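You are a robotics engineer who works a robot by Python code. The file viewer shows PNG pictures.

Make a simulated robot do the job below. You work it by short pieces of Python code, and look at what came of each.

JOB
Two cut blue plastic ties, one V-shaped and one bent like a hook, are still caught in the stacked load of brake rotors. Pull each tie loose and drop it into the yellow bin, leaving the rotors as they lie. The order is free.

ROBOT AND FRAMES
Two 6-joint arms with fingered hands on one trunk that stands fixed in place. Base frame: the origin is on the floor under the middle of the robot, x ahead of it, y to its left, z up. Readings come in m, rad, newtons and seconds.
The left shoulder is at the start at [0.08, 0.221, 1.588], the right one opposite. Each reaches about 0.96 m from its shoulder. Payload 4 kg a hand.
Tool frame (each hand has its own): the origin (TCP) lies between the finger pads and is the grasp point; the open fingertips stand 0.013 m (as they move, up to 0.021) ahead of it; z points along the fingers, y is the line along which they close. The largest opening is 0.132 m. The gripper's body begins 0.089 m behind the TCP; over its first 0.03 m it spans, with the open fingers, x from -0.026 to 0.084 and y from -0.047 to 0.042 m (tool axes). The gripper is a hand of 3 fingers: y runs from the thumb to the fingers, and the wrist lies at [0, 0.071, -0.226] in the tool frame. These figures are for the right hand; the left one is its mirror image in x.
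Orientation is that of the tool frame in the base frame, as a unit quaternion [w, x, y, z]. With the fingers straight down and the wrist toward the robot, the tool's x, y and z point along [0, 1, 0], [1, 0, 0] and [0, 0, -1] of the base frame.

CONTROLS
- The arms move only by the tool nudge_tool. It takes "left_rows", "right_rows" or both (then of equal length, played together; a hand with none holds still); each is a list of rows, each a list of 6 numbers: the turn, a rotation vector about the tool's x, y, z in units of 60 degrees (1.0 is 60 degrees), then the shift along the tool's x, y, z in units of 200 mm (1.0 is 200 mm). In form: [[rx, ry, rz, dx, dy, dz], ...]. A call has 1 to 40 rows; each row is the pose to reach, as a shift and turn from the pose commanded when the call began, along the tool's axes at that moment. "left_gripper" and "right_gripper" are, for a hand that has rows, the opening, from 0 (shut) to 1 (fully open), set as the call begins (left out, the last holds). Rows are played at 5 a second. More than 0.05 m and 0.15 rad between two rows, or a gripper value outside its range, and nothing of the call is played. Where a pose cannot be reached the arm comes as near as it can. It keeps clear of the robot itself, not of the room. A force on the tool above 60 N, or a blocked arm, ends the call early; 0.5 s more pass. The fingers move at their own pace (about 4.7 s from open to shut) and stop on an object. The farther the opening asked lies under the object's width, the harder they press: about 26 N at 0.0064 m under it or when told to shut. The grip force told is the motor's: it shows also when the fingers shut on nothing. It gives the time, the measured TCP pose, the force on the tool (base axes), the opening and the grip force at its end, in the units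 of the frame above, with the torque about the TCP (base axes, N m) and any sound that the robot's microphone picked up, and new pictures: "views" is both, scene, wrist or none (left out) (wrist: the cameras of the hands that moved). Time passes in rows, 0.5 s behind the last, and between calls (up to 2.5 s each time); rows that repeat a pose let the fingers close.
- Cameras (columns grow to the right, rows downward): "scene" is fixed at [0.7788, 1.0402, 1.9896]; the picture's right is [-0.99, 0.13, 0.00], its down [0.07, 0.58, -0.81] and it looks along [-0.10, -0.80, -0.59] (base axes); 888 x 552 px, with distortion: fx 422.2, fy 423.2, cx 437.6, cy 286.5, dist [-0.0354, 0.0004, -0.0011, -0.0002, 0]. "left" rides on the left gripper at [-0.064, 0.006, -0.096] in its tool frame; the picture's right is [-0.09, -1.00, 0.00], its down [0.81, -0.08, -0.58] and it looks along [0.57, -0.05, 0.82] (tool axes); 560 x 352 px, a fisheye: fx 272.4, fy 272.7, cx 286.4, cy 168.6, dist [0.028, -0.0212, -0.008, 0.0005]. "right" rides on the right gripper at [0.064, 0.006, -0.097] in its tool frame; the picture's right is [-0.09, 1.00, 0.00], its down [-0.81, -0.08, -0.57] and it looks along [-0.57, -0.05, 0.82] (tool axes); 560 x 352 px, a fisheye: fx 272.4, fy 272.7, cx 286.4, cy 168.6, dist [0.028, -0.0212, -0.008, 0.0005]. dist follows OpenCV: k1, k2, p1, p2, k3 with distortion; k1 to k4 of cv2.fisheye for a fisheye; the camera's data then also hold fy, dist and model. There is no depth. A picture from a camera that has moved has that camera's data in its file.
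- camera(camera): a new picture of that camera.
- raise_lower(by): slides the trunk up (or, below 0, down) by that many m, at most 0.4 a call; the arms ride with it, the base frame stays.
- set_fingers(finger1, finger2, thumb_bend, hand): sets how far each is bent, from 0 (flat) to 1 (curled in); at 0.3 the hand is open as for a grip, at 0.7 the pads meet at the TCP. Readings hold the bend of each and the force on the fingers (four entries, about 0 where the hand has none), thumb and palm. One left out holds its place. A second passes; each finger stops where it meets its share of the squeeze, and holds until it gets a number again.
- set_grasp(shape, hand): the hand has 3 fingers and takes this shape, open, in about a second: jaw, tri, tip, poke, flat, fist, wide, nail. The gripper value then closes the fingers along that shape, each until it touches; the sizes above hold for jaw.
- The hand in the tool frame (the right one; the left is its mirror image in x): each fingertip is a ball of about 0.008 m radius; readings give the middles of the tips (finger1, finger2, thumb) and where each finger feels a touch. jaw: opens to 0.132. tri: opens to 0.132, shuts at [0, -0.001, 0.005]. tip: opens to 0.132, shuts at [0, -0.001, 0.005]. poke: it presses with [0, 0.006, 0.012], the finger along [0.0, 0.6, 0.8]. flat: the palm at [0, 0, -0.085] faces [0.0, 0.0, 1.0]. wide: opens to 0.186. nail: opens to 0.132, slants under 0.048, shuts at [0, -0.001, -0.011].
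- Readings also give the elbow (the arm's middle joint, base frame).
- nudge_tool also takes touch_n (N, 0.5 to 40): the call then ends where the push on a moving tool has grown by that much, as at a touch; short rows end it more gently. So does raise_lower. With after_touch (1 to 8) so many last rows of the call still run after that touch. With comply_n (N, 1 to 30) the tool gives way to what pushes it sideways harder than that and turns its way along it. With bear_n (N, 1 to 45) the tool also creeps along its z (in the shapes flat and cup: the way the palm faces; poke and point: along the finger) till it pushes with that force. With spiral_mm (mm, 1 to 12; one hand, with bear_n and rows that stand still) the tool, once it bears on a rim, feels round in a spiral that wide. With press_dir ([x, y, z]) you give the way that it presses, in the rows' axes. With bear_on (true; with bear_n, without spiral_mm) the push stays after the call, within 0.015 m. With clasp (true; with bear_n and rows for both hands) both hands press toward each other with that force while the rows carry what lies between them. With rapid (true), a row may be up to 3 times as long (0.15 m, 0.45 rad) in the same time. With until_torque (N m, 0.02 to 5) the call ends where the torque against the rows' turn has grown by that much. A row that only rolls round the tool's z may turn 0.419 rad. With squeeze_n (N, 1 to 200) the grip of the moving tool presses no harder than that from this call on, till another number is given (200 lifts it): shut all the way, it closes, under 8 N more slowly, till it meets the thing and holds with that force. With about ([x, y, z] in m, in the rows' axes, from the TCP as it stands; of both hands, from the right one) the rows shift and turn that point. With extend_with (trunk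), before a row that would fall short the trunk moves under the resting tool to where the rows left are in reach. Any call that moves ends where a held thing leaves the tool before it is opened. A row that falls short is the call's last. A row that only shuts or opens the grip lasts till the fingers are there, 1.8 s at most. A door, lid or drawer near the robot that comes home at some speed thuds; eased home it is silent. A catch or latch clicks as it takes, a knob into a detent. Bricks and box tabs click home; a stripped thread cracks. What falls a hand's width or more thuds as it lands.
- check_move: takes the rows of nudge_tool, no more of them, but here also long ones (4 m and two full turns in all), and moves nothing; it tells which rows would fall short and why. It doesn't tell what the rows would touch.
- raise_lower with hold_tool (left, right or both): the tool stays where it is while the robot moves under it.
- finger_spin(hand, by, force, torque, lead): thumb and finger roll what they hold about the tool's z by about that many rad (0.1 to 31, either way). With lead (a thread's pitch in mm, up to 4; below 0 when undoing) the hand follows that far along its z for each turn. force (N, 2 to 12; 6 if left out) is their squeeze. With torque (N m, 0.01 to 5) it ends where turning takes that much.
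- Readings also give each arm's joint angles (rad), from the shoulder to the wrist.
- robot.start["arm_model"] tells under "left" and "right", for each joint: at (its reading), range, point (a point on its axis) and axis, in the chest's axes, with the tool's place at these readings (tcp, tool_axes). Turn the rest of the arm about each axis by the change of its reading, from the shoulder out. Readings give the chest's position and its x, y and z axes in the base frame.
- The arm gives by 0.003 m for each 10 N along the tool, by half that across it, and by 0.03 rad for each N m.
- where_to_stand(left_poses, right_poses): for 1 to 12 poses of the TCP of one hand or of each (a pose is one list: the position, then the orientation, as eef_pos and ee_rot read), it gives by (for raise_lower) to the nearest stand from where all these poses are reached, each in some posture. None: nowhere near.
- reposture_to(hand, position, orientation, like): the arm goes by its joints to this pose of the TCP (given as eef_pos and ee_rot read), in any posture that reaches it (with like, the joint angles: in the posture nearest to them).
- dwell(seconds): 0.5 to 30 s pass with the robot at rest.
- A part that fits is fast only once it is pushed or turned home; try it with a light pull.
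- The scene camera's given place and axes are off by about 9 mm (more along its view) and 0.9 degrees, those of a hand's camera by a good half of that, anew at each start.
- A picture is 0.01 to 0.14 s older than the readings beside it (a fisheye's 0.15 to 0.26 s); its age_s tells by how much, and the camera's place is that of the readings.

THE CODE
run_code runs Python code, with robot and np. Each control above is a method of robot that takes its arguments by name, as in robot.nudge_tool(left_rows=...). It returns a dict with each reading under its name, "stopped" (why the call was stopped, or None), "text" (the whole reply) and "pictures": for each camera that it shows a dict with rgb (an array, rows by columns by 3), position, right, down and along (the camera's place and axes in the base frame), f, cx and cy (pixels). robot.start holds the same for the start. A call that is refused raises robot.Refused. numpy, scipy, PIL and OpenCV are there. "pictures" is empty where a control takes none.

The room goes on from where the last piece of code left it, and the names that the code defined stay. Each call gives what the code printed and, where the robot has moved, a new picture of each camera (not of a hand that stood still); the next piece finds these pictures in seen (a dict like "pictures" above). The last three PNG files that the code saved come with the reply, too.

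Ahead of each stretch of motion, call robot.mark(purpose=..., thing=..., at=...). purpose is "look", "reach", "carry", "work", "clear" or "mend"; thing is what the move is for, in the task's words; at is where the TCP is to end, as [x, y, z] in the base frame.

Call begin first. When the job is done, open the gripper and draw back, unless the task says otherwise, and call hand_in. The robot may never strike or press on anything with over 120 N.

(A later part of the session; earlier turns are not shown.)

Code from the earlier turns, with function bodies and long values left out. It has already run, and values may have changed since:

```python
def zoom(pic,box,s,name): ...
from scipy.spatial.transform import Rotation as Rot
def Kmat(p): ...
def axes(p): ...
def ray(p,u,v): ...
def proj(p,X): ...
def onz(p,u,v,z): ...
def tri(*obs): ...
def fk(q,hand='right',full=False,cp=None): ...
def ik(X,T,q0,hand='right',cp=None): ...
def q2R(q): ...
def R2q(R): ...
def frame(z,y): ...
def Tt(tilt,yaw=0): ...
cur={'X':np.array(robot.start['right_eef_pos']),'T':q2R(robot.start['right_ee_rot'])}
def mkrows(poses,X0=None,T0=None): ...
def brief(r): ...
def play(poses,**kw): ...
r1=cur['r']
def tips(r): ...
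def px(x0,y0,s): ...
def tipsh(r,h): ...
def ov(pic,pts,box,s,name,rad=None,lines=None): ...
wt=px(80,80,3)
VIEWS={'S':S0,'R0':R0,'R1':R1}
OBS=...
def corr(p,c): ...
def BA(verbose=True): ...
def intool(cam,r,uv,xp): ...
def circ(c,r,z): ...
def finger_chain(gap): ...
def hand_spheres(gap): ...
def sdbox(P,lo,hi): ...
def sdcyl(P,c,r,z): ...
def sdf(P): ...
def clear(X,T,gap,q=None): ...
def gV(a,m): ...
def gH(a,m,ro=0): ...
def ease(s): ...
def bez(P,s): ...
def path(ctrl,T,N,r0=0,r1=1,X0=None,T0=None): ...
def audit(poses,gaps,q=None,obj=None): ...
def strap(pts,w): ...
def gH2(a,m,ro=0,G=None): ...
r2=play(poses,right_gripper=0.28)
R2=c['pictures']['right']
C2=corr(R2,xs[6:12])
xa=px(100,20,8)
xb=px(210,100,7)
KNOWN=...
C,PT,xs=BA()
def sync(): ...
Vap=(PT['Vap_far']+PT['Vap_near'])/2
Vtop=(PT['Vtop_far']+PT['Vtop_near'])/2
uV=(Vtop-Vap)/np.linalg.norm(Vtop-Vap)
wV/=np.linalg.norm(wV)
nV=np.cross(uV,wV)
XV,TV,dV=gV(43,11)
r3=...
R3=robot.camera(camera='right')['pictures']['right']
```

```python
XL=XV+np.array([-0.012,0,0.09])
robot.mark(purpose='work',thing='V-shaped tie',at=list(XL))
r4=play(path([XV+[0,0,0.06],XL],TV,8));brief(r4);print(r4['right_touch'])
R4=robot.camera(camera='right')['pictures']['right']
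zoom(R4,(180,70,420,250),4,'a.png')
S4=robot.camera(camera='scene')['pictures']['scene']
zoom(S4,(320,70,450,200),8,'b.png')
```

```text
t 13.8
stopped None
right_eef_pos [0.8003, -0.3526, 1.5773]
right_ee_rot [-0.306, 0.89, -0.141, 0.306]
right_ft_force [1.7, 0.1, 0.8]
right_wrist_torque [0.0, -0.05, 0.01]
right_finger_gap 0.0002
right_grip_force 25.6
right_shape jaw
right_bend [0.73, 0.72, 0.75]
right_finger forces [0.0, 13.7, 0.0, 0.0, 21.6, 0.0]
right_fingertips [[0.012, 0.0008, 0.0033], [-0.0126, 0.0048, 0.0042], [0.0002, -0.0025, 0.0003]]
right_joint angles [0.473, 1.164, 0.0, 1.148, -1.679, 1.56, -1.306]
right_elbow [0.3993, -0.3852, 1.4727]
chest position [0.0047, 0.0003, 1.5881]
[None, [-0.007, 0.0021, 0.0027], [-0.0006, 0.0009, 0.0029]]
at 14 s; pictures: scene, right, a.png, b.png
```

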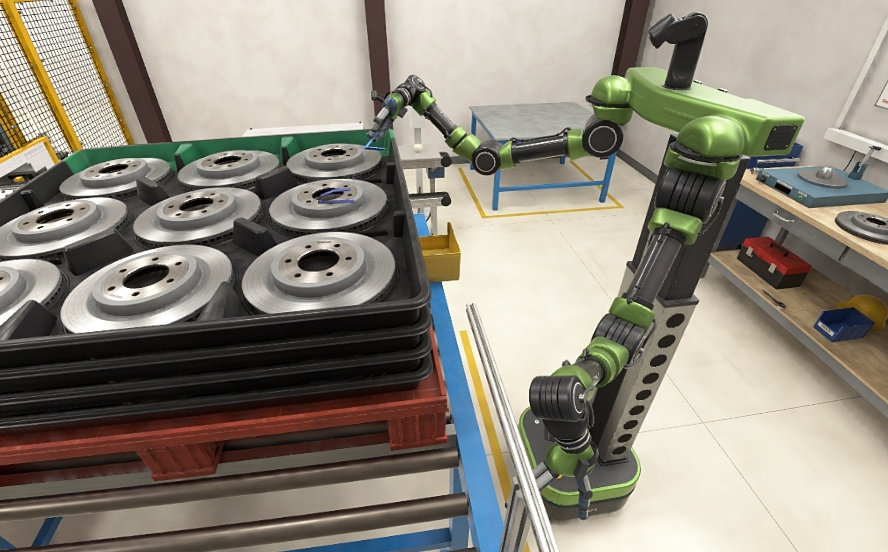

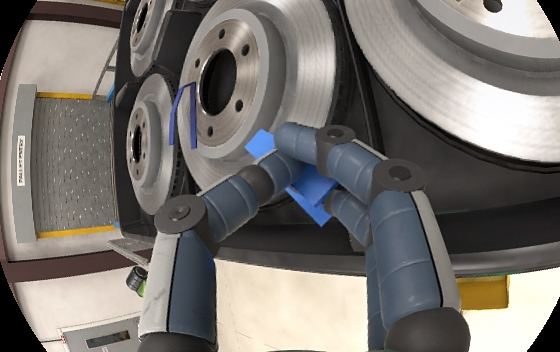

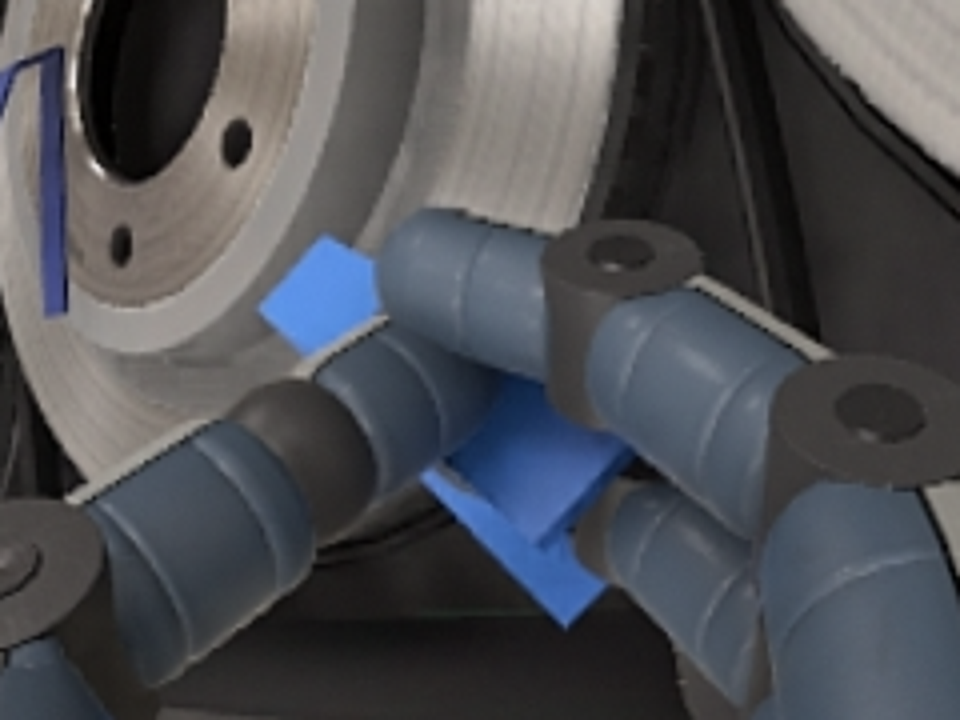

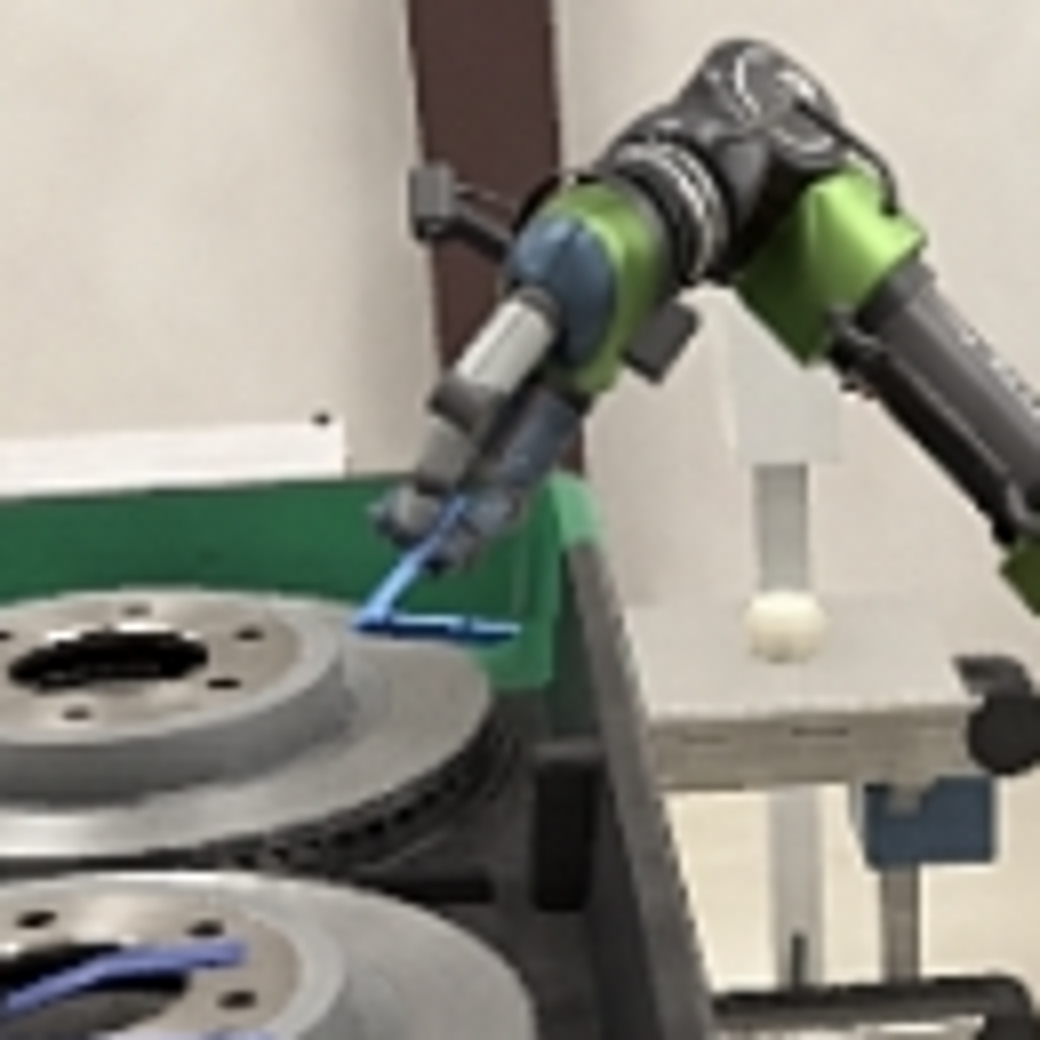

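```python
C4=corr(R4,xs[6:12]);ya=px(180,70,4);yb=px(320,70,8)
T4=q2R(r4['right_ee_rot']);X4=np.array(r4['right_eef_pos'])
Vh=[]
for a,b in ((ya(293,272),yb(362,622)),(ya(595,600),yb(495,633)),(ya(590,490),yb(470,495))):
    X,e=tri((C4,*a),(C['S'],*b));print(X-X4,e);Vh.append((X-X4)@T4)
Vh=np.array(Vh)
print('shut PIP,DIP',intool(C4,r4,ya(880,410),.022),intool(C4,r4,ya(620,250),.021),'thumb',intool(C4,r4,ya(0,560),.011),intool(C4,r4,ya(295,460),0))
print('0.037 PIP,DIP',intool(C['R2'],r2,px(140,60,4)(1225,462),.022),intool(C['R2'],r2,px(140,60,4)(997,285),.021))
XB=np.array([0.598,-0.345,1.195]);TB=frame([0.60,0.22,-0.77],[0.1,-1,-0.25])
poses=path([[0.66,-0.352,1.62],[0.55,-0.35,1.66],[0.59,-0.345,1.42],XB],TB,20,0.1,0.95)
audit(poses,0.0)
print([round(sdf(X+Vh@T.T).min(),3) for X,T in poses]);print(XB+Vh@TB.T,clear(XB,TB,0.08))
print(robot.check_move(right_rows=mkrows(poses))['text'])
```

```text
[ 0.0246  0.0458 -0.0213] [0.0004284650608350756, 0.0004284650608349825]
[-0.03    0.0088 -0.0401] [0.0033702824421809902, 0.0033702824421812804]
[-0.0183 -0.0236  0.0055] [0.003039131919266674, 0.003039131919266915]
shut PIP,DIP [ 0.022   0.0363 -0.0418] [ 0.021   0.0203 -0.0117] thumb [ 0.011  -0.0372 -0.0401] [ 0.     -0.0148 -0.0143]
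0.037 PIP,DIP [ 0.022   0.0497 -0.0438] [ 0.021   0.0407 -0.0115]
[ 0.783 -0.354  1.583] [ 0.48  1.15  0.    1.19 -1.67  1.57 -1.27] 0.0 [0.068 0.121 0.127] 
[ 0.763 -0.354  1.589] [ 0.5   1.12  0.    1.29 -1.66  1.58 -1.21] 0.0 [0.069 0.127 0.139] 
[ 0.74  -0.354  1.595] [ 0.52  1.09  0.    1.39 -1.65  1.6  -1.15] 0.0 [0.074 0.137 0.155] 
[ 0.714 -0.353  1.601] [ 0.54  1.06  0.    1.49 -1.63  1.64 -1.09] 0.0 [0.081 0.151 0.174] 
[ 0.684 -0.352  1.604] [ 0.56  1.04  0.    1.59 -1.61  1.68 -1.03] 0.0 [0.092 0.167 0.194] 
[ 0.653 -0.351  1.601] [ 0.58  1.    0.    1.7  -1.59  1.72 -0.97] 0.0 [0.103 0.181 0.213] 
[ 0.624 -0.35   1.584] [ 0.61  0.94  0.    1.81 -1.56  1.76 -0.95] 0.0 [0.104 0.187 0.213] 
[ 0.605 -0.349  1.555] [ 0.62  0.86  0.    1.89 -1.55  1.79 -0.97] 0.0 [0.098 0.175 0.206] 
[ 0.595 -0.348  1.52 ] [ 0.63  0.78  0.    1.94 -1.56  1.82 -1.02] 0.0 [0.093 0.156 0.202] 
[ 0.59  -0.348  1.485] [ 0.63  0.7   0.    1.96 -1.58  1.85 -1.09] 0.0 [0.094 0.137 0.202] 
[ 0.588 -0.347  1.448] [ 0.62  0.63  0.    1.98 -1.62  1.88 -1.18] 0.0 [0.096 0.12  0.206] 
[ 0.588 -0.346  1.413] [ 0.61  0.56  0.    1.97 -1.66  1.89 -1.28] 0.0 [0.096 0.107 0.199] 
[ 0.589 -0.346  1.378] [ 0.61  0.5   0.    1.96 -1.7   1.91 -1.38] 0.0 [0.095 0.102 0.192] 
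[ 0.59  -0.346  1.344] [ 0.6   0.44  0.    1.94 -1.75  1.91 -1.48] 0.0 [0.094 0.1   0.188] 
[ 0.592 -0.345  1.313] [ 0.59  0.4   0.    1.92 -1.8   1.91 -1.58] 0.0 [0.092 0.099 0.185] 
[ 0.594 -0.345  1.283] [ 0.58  0.36  0.    1.89 -1.85  1.9  -1.67] 0.0 [0.09  0.097 0.173] 
[ 0.595 -0.345  1.256] [ 0.57  0.33  0.    1.86 -1.89  1.89 -1.75] 0.0 [0.071 0.095 0.158] 
[ 0.596 -0.345  1.232] [ 0.56  0.3   0.    1.83 -1.93  1.88 -1.82] 0.0 [0.055 0.094 0.142] 
[ 0.597 -0.345  1.212] [ 0.56  0.28  0.    1.79 -1.95  1.86 -1.88] 0.0 [0.042 0.075 0.127] 
[ 0.598 -0.345  1.195] [ 0.56  0.27  0.    1.76 -1.97  1.84 -1.92] 0.0 [0.032 0.059 0.113] 
[np.float64(0.054), np.float64(0.056), np.float64(0.062), np.float64(0.071), np.float64(0.087), np.float64(0.088), np.float64(0.086), np.float64(0.084), np.float64(0.087), np.float64(0.093), np.float64(0.095), np.float64(0.096), np.float64(0.095), np.float64(0.094), np.float64(0.091), np.float64(0.065), np.float64(0.047), np.float64(0.039), np.float64(0.04), np.float64(0.04)]
[[ 0.6174 -0.3104  1.1553]
 [ 0.5695 -0.3595  1.1555]
 [ 0.5828 -0.3661  1.2106]] [0.031 0.059]
every row is in reach
right fingertips at the last pose, as now bent (base frame): [[0.61, -0.344, 1.199], [0.592, -0.346, 1.183], [0.599, -0.341, 1.194]]
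at 14 s; pictures: scene
```

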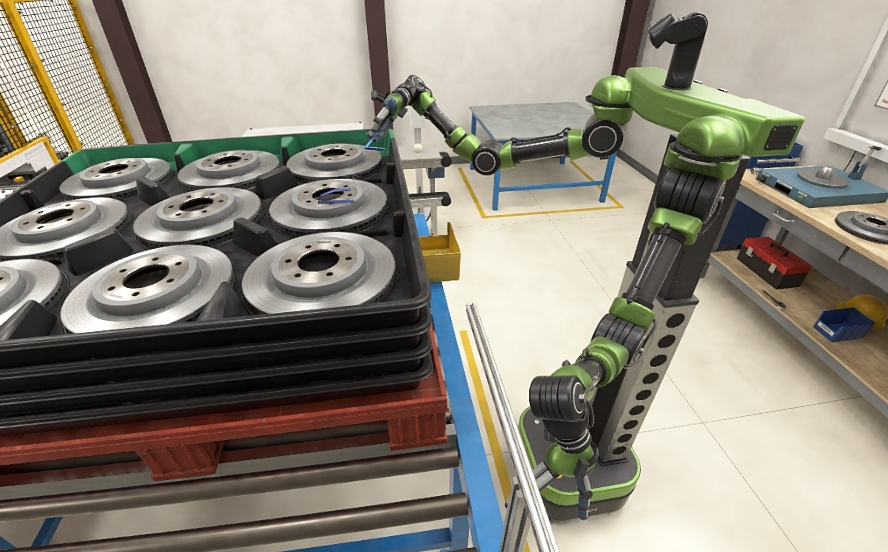

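```python
XB=np.array([0.602,-0.35,1.178])
poses=path([[0.66,-0.352,1.61],[0.56,-0.35,1.65],[0.595,-0.35,1.42],XB],TB,20,0.1,0.95)
print(clear(XB,TB,0.06))
robot.mark(purpose='carry',thing='V-shaped tie to the yellow bin',at=list(XB))
r5=play(poses);brief(r5)
R5=robot.camera(camera='right')['pictures']['right'];zoom(R5,(0,0,560,352),2,'a.png')
if r5['stopped'] is None and np.linalg.norm(np.array(r5['right_eef_pos'])-XB)<0.012:
    robot.mark(purpose='clear',thing='V-shaped tie',at=list(XB))
    r6=play([(XB,TB)],right_gripper=0.4);print(r6['text'])
    R6=robot.camera(camera='right')['pictures']['right'];zoom(R6,(0,0,560,352),2,'b.png')
```

```text
[0.024 0.042]
t 18.2
stopped None
right_eef_pos [0.6015, -0.3479, 1.1767]
right_ee_rot [-0.118, 0.94, -0.001, 0.319]
right_ft_force [-0.4, 0.4, -1.1]
right_wrist_torque [-0.01, 0.03, 0.0]
right_finger_gap 0.0002
right_grip_force 26.3
right_shape jaw
right_bend [0.73, 0.72, 0.75]
right_finger forces [0.0, 13.9, 0.0, 0.0, 22.0, 0.1]
right_fingertips [[0.012, 0.0008, 0.0033], [-0.0126, 0.0048, 0.0042], [0.0002, -0.0025, 0.0003]]
right_joint angles [0.565, 0.255, 0.0, 1.726, -1.972, 1.822, -1.97]
right_elbow [0.1908, -0.2906, 1.2329]
chest position [0.0044, 0.0008, 1.5871]
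t: 19.2
left_eef_pos: [0.5329, 0.6868, 1.1964]
left_ee_rot: [-0.003, 0.686, 0.685, 0.247]
left_ft_force: [0.5, -1.0, -0.3]
left_mean force: [0.29, 0.14, 0.36]
left_wrist_torque: [0.01, 0.0, 0.0]
left_finger_gap: 0.1321
left_grip_force: 0.0
left_shape: jaw
left_bend: [0.3, 0.3, 0.3]
left_finger forces: [0.0, 0.1, 0.0, 0.0, 0.1, 0.1]
left_fingertips: [[-0.0118, 0.0745, 0.0048], [0.0122, 0.0743, 0.0054], [-0.0003, -0.0751, 0.004]]
left_joint angles: [0.716, 0.649, 0.0, 1.354, -0.531, -2.014, -0.822]
left_elbow: [0.2775, 0.3871, 1.3104]
right_eef_pos: [0.6014, -0.3478, 1.1768]
right_ee_rot: [-0.117, 0.941, 0.0, 0.318]
right_ft_force: [-0.3, -0.1, 0.1]
right_mean force: [0.05, -0.05, 0.19]
right_wrist_torque: [0.0, 0.01, 0.02]
right_finger_gap: 0.0522
right_grip_force: 0.1
right_shape: jaw
right_bend: [0.54, 0.54, 0.54]
right_finger forces: [0.1, 0.0, 0.0, 0.1, 0.0, 0.0]
right_fingertips: [[0.0123, 0.0338, 0.0061], [-0.0118, 0.0347, 0.0059], [-0.0003, -0.0364, 0.0033]]
right_joint angles: [0.565, 0.255, 0.0, 1.726, -1.972, 1.822, -1.969]
right_elbow: [0.1908, -0.2906, 1.2329]
right joints allow a turn about the tool's z of: [2.094, -0.349]
trunk travel left (down, up): [-0.84, 0.0]
chest position: [0.0045, 0.0009, 1.5871]
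chest axes: [[1.0, 0.0, -0.0026], [0.0, 1.0, -0.0005], [0.0026, 0.0005, 1.0]]
at 19 s; pictures: scene, right, a.png, b.png
```

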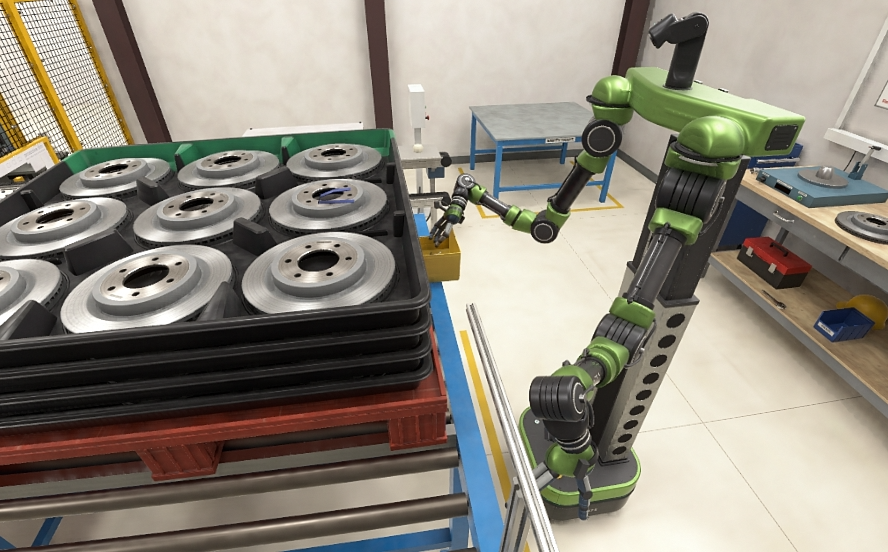

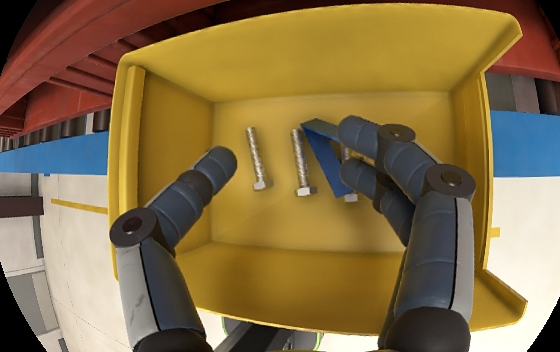

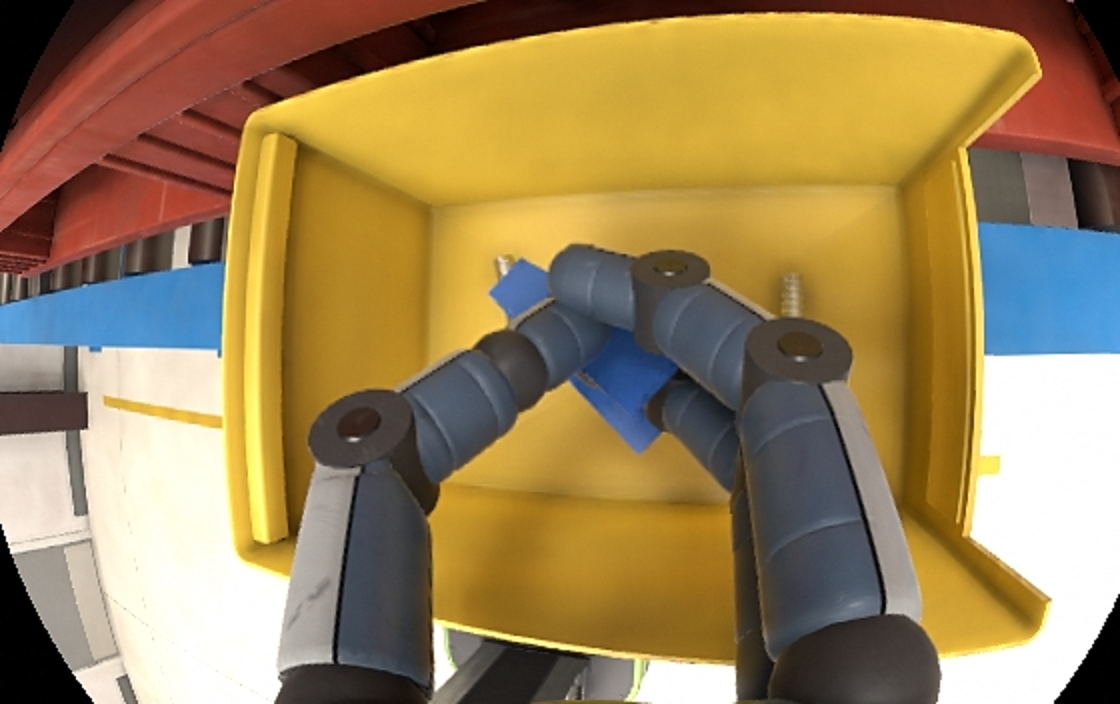

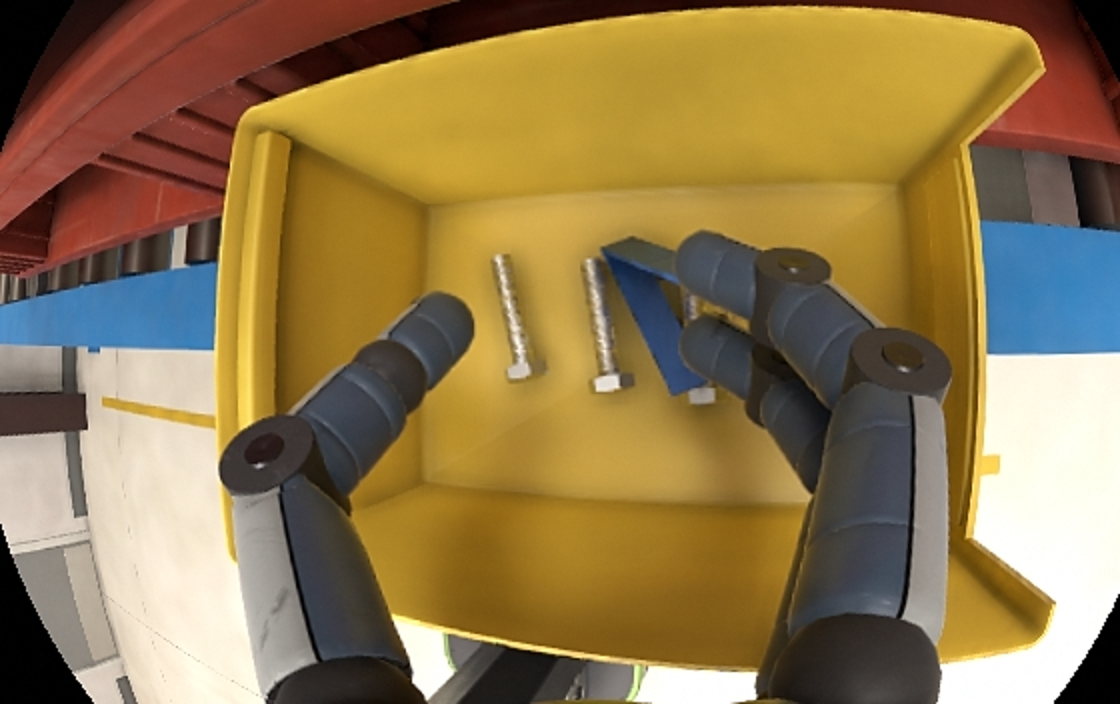

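```python
def finger_chain(gap):
    gs=[0,.037,.093,.132]
    return [np.array([.025,-.095]),np.array([np.interp(gap,gs,[.040,.050,.058,.057]),np.interp(gap,gs,[-.042,-.044,-.051,-.053])]),np.array([np.interp(gap,gs,[.025,.041,.060,.067]),np.interp(gap,gs,[-.0115,-.0115,-.018,-.022])]),np.array([gap/2+.008,.005])]
Hup=(PT['Hup_py']+PT['Hup_my'])/2;Hk=(PT['Hknee_py']+PT['Hknee_my'])/2
Hk[1]=Hup[1]-0.06*(Hk[0]-Hup[0])
uH=(Hk-Hup)/np.linalg.norm(Hk-Hup);wH=np.cross([0,0,1],uH);wH/=np.linalg.norm(wH);nH=np.cross(uH,wH)
GH=Hup+0.021*uH-0.001*nH+0.001*wH
Hpts=[Hup,Hk,PT['Hc1_my']+.008*wH,PT['Hc2_my']+.008*wH,(PT['Hlo_py']+PT['Hlo_my'])/2];Hobj=strap(Hpts,wH)
def gH3(a,m,p=0):
    d=np.cos(np.radians(a))*uH+np.sin(np.radians(a))*wH
    T=Rot.from_rotvec(np.radians(p)*wH).as_matrix()@Rot.from_rotvec(-np.radians(m)*uH).as_matrix()@frame(d,-nH);return GH-0.005*T[:,2],T,d
print(GH, fk(np.array(r4['right_joint angles']))[0]-r4['right_eef_pos'])
for a in (55,60,65,70):
    for m in (32,36,40):
        X,T,d=gH3(a,m,2);q,e=ik(X,T,[0.2,1.1,0,1,-1.5,1.5,-1.5])
        print(a,m,'z',T[:,2].round(2),q.round(2),round(e,4),clear(X,T,.024,q),clear(X,T,.0),fk(q,full=True)[2][5].round(3))
```

```text
[ 0.891  -0.0889  1.5128] [-0.007   0.0004  0.0037]
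55 32 z [ 0.56  0.66 -0.5 ] [ 0.09  1.1   0.    0.92 -1.62  1.09 -1.36] 0.0 [ 0.002  0.022 -0.002] [0.01  0.022] [ 0.753 -0.279  1.568]
55 36 z [ 0.55  0.63 -0.54] [ 0.08  1.13  0.    0.91 -1.69  1.12 -1.35] 0.0 [0.003 0.036 0.009] [0.012 0.036] [ 0.754 -0.276  1.581]
55 40 z [ 0.55  0.6  -0.59] [ 0.08  1.15  0.    0.89 -1.75  1.16 -1.34] 0.0 [0.005 0.049 0.018] [0.013 0.049] [ 0.756 -0.271  1.595]
60 32 z [ 0.49  0.71 -0.51] [ 0.1   1.19  0.    0.76 -1.57  1.16 -1.39] 0.0 [0.002 0.032 0.001] [0.011 0.032] [ 0.77  -0.289  1.572]
60 36 z [ 0.48  0.67 -0.56] [ 0.09  1.21  0.    0.74 -1.63  1.19 -1.38] 0.0 [0.004 0.045 0.012] [0.013 0.045] [ 0.771 -0.285  1.586]
60 40 z [ 0.47  0.64 -0.61] [ 0.09  1.24  0.    0.73 -1.7   1.22 -1.38] 0.0 [0.006 0.059 0.023] [0.014 0.059] [ 0.773 -0.281  1.6  ]
65 32 z [ 0.41  0.75 -0.53] [ 0.11  1.31  0.    0.51 -1.51  1.24 -1.47] 0.0 [0.003 0.039 0.009] [0.012 0.039] [ 0.787 -0.298  1.574]
65 36 z [ 0.4   0.71 -0.58] [ 0.1   1.34  0.    0.48 -1.57  1.26 -1.47] 0.0 [0.005 0.054 0.023] [0.014 0.054] [ 0.789 -0.294  1.589]
65 40 z [ 0.39  0.67 -0.63] [ 0.1   1.38  0.    0.45 -1.64  1.28 -1.47] 0.0 [0.007 0.068 0.037] [0.015 0.068] [ 0.791 -0.289  1.604]
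70 32 z [ 0.33  0.78 -0.53] [ 0.11  1.45  0.    0.21 -1.46  1.31 -1.59] 0.0074 [0.004 0.045 0.025] [0.013 0.045] [ 0.795 -0.303  1.576]
70 36 z [ 0.32  0.74 -0.59] [ 0.11  1.47  0.    0.21 -1.53  1.31 -1.57] 0.0083 [0.006 0.06  0.038] [0.014 0.06 ] [ 0.796 -0.298  1.591]
70 40 z [ 0.31  0.7  -0.64] [ 0.1   1.49  0.    0.21 -1.6   1.31 -1.56] 0.0094 [0.008 0.069 0.05 ] [0.016 0.069] [ 0.796 -0.293  1.605]
at 19 s; pictures: none, as the robot has not moved
```

```python
sync()
XH,TH,dH=gH3(64,38,2)
aH=np.cos(np.radians(26))*dH-np.sin(np.radians(26))*nH
XHp=XH-0.04*aH
poses=path([[0.57,-0.35,1.50],[0.54,-0.34,1.74],[0.80,-0.24,1.62],XHp],TH,26,0.12,0.92)
audit(poses,np.maximum(0.023,0.052-0.005*np.arange(26)),obj=Hobj)
audit([(XH-s*aH,TH) for s in (.03,.02,.01,0)],.023,q=np.array([0.1,1.3,0,.6,-1.6,1.2,-1.4]),obj=Hobj)
print(robot.check_move(right_rows=mkrows(poses+[(XH,TH),(XH+[-.005,0,.03],TH)]))['text'])
```

```text
[ 0.6   -0.348  1.193] [ 0.56  0.27  0.    1.75 -1.97  1.84 -1.93] 0.0 [0.032 0.057 0.111] 0.424
[ 0.598 -0.348  1.213] [ 0.56  0.29  0.    1.79 -1.95  1.86 -1.88] 0.0 [0.042 0.076 0.128] 0.415
[ 0.596 -0.348  1.235] [ 0.57  0.31  0.    1.83 -1.93  1.88 -1.82] 0.0 [0.056 0.094 0.145] 0.406
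[ 0.593 -0.348  1.26 ] [ 0.57  0.33  0.    1.87 -1.91  1.91 -1.75] 0.0 [0.072 0.096 0.162] 0.396
[ 0.591 -0.348  1.287] [ 0.58  0.37  0.    1.9  -1.86  1.93 -1.66] 0.0 [0.092 0.098 0.177] 0.387
[ 0.589 -0.347  1.316] [ 0.58  0.42  0.    1.92 -1.81  1.95 -1.56] 0.0 [0.094 0.099 0.183] 0.378
[ 0.587 -0.347  1.348] [ 0.59  0.47  0.    1.93 -1.75  1.96 -1.45] 0.0 [0.096 0.099 0.183] 0.369
[ 0.585 -0.346  1.381] [ 0.6   0.53  0.    1.94 -1.69  1.96 -1.34] 0.0 [0.098 0.099 0.185] 0.361
[ 0.585 -0.344  1.415] [ 0.6   0.6   0.    1.94 -1.64  1.95 -1.23] 0.0 [0.099 0.103 0.19 ] 0.355
[ 0.585 -0.342  1.45 ] [ 0.61  0.67  0.    1.93 -1.59  1.94 -1.13] 0.0 [0.098 0.113 0.198] 0.35
[ 0.588 -0.338  1.486] [ 0.6   0.75  0.    1.91 -1.55  1.91 -1.03] 0.0 [0.096 0.129 0.198] 0.346
[ 0.594 -0.333  1.521] [ 0.59  0.83  0.    1.87 -1.52  1.88 -0.94] 0.0 [0.092 0.147 0.199] 0.341
[ 0.605 -0.325  1.556] [ 0.58  0.91  0.    1.82 -1.51  1.85 -0.88] 0.0 [0.095 0.166 0.205] 0.331
[ 0.622 -0.314  1.586] [ 0.54  0.98  0.    1.75 -1.52  1.81 -0.84] 0.0 [0.101 0.183 0.211] 0.317
[ 0.646 -0.299  1.608] [ 0.5   1.05  0.    1.66 -1.55  1.76 -0.82] 0.0 [0.107 0.187 0.199] 0.296
[ 0.675 -0.281  1.62 ] [ 0.45  1.09  0.    1.57 -1.59  1.72 -0.84] 0.0 [0.106 0.182 0.183] 0.27
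[ 0.705 -0.263  1.622] [ 0.41  1.12  0.    1.47 -1.62  1.67 -0.87] 0.0 [0.101 0.173 0.165] 0.24
[ 0.734 -0.245  1.618] [ 0.36  1.14  0.    1.38 -1.64  1.61 -0.92] 0.0 [0.095 0.161 0.147] 0.209
[ 0.76  -0.227  1.61 ] [ 0.33  1.16  0.    1.28 -1.66  1.56 -0.96] 0.0 [0.087 0.15  0.128] 0.179
[ 0.784 -0.21   1.599] [ 0.29  1.17  0.    1.19 -1.67  1.51 -1.01] 0.0 [0.081 0.137 0.109] 0.15
[ 0.806 -0.194  1.588] [ 0.26  1.19  0.    1.1  -1.66  1.46 -1.06] 0.0 [0.081 0.126 0.091] 0.123
[ 0.825 -0.178  1.576] [ 0.23  1.2   0.    1.   -1.65  1.42 -1.12] 0.0 [0.075 0.112 0.075] 0.098
[ 0.841 -0.162  1.564] [ 0.21  1.22  0.    0.92 -1.64  1.38 -1.17] 0.0 [0.058 0.096 0.06 ] 0.075
[ 0.854 -0.148  1.553] [ 0.18  1.24  0.    0.83 -1.64  1.35 -1.23] 0.0 [0.044 0.086 0.051] 0.055
[ 0.865 -0.135  1.543] [ 0.16  1.26  0.    0.76 -1.64  1.33 -1.28] 0.0 [0.034 0.078 0.043] 0.038
[ 0.873 -0.124  1.535] [ 0.15  1.27  0.    0.7  -1.64  1.31 -1.33] 0.0 [0.025 0.072 0.037] 0.024
[ 0.877 -0.116  1.53 ] [ 0.13  1.28  0.    0.67 -1.63  1.3  -1.35] 0.0 [0.02  0.068 0.034] 0.016
[ 0.881 -0.108  1.525] [ 0.12  1.29  0.    0.63 -1.63  1.29 -1.38] 0.0 [0.016 0.065 0.031] 0.01
[ 0.885 -0.1    1.52 ] [ 0.11  1.31  0.    0.59 -1.63  1.27 -1.41] 0.0 [0.011 0.062 0.028] 0.008
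[ 0.889 -0.092  1.516] [ 0.1   1.32  0.    0.54 -1.62  1.26 -1.44] 0.0 [0.006 0.061 0.026] 0.007
every row is in reach
right fingertips at the last pose, as now bent (base frame): [[0.893, -0.113, 1.518], [0.871, -0.103, 1.514], [0.89, -0.067, 1.572]]
at 19 s; pictures: scene
```

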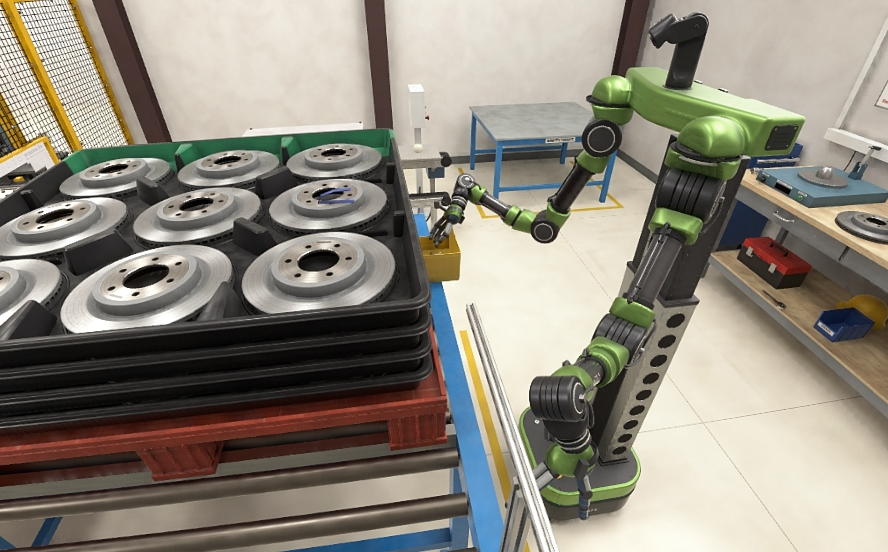

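```python
poses=path([[0.58,-0.35,1.50],[0.56,-0.34,1.70],[0.80,-0.23,1.61],XHp],TH,26,0.12,0.92)
print(min(clear(X,T,.05)[:2].min() for X,T in poses[:-3]))
robot.mark(purpose='reach',thing='hook-shaped tie',at=list(XH))
r7=play(poses,right_gripper=0.18);brief(r7);print(XHp)
R7=robot.camera(camera='right')['pictures']['right']
C7=corr(R7,xs[6:12])
ov(C7,[PT[k] for k in PT if k[0] in 'mH']+list(tips(r7)),(180,0,460,260),4,'a.png')
S7=robot.camera(camera='scene')['pictures']['scene']
zoom(S7,(300,110,460,230),7,'b.png')
```

```text
0.032
t 25.7
stopped None
right_eef_pos [0.873, -0.1224, 1.5339]
right_ee_rot [-0.413, 0.883, -0.149, 0.165]
right_ft_force [-0.2, 0.1, 1.3]
right_wrist_torque [0.01, 0.01, 0.0]
right_finger_gap 0.0232
right_grip_force 0.1
right_shape jaw
right_bend [0.63, 0.63, 0.63]
right_finger forces [0.0, 0.0, 0.0, 0.1, 0.0, 0.0]
right_fingertips [[0.0117, 0.0199, 0.0048], [-0.0117, 0.0197, 0.0046], [0.0, -0.0207, 0.0039]]
right_joint angles [0.145, 1.244, 0.0, 0.777, -1.653, 1.316, -1.288]
right_elbow [0.4435, -0.2711, 1.5039]
chest position [0.0061, 0.0022, 1.5872]
[ 0.8728 -0.1238  1.5345]
at 26 s; pictures: scene, right, a.png, b.png
```

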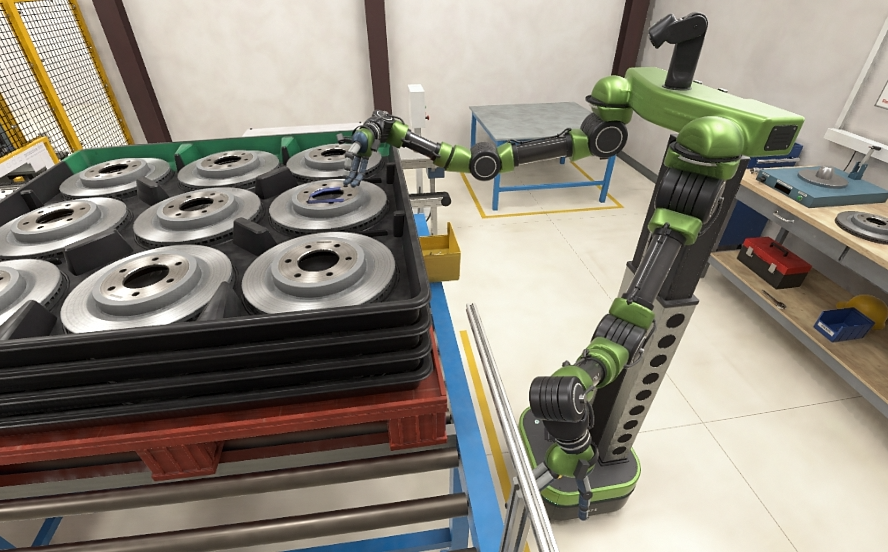

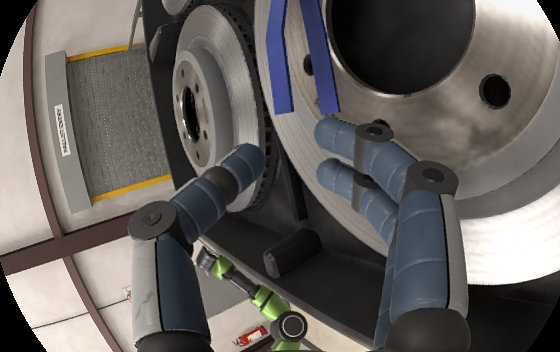

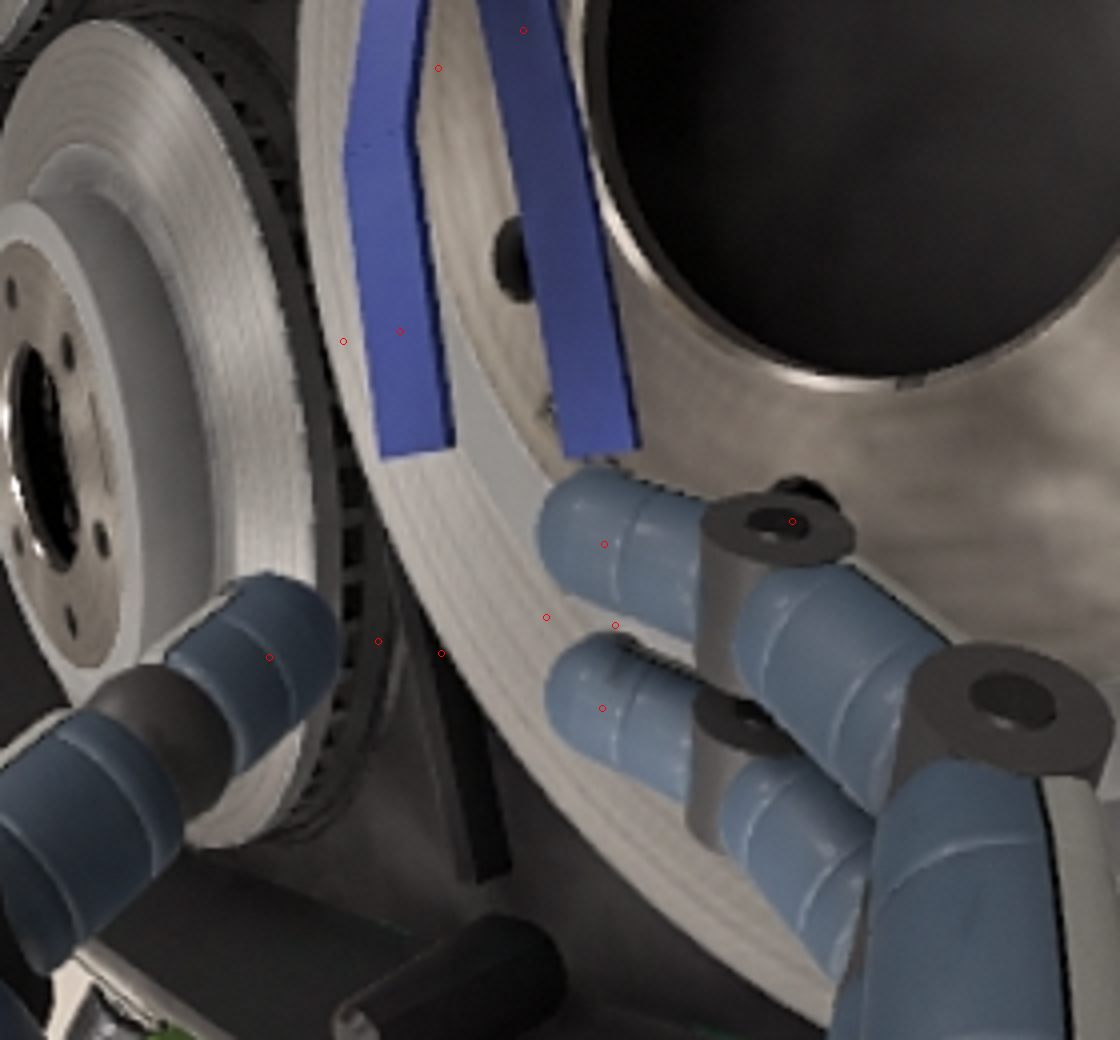

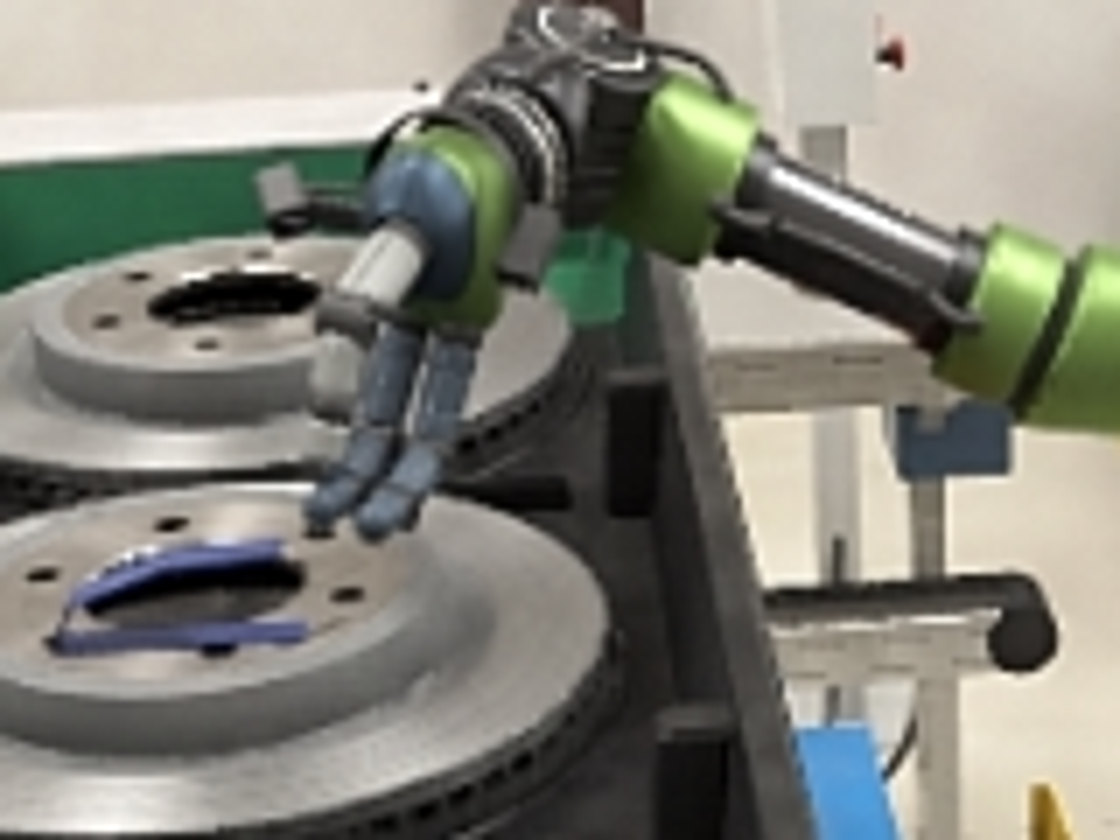

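```python
S7=robot.camera(camera='scene')['pictures']['scene'];R7b=robot.camera(camera='right')['pictures']['right']
zoom(S7,(300,145,400,225),12,'a.png')
zoom(R7b,(250,0,370,130),8,'b.png')
ov(C7,[PT[k] for k in PT if k[0] in 'm'],(280,0,560,180),4,'c.png')
```

```text
at 26 s; pictures: a.png, b.png, c.png
```

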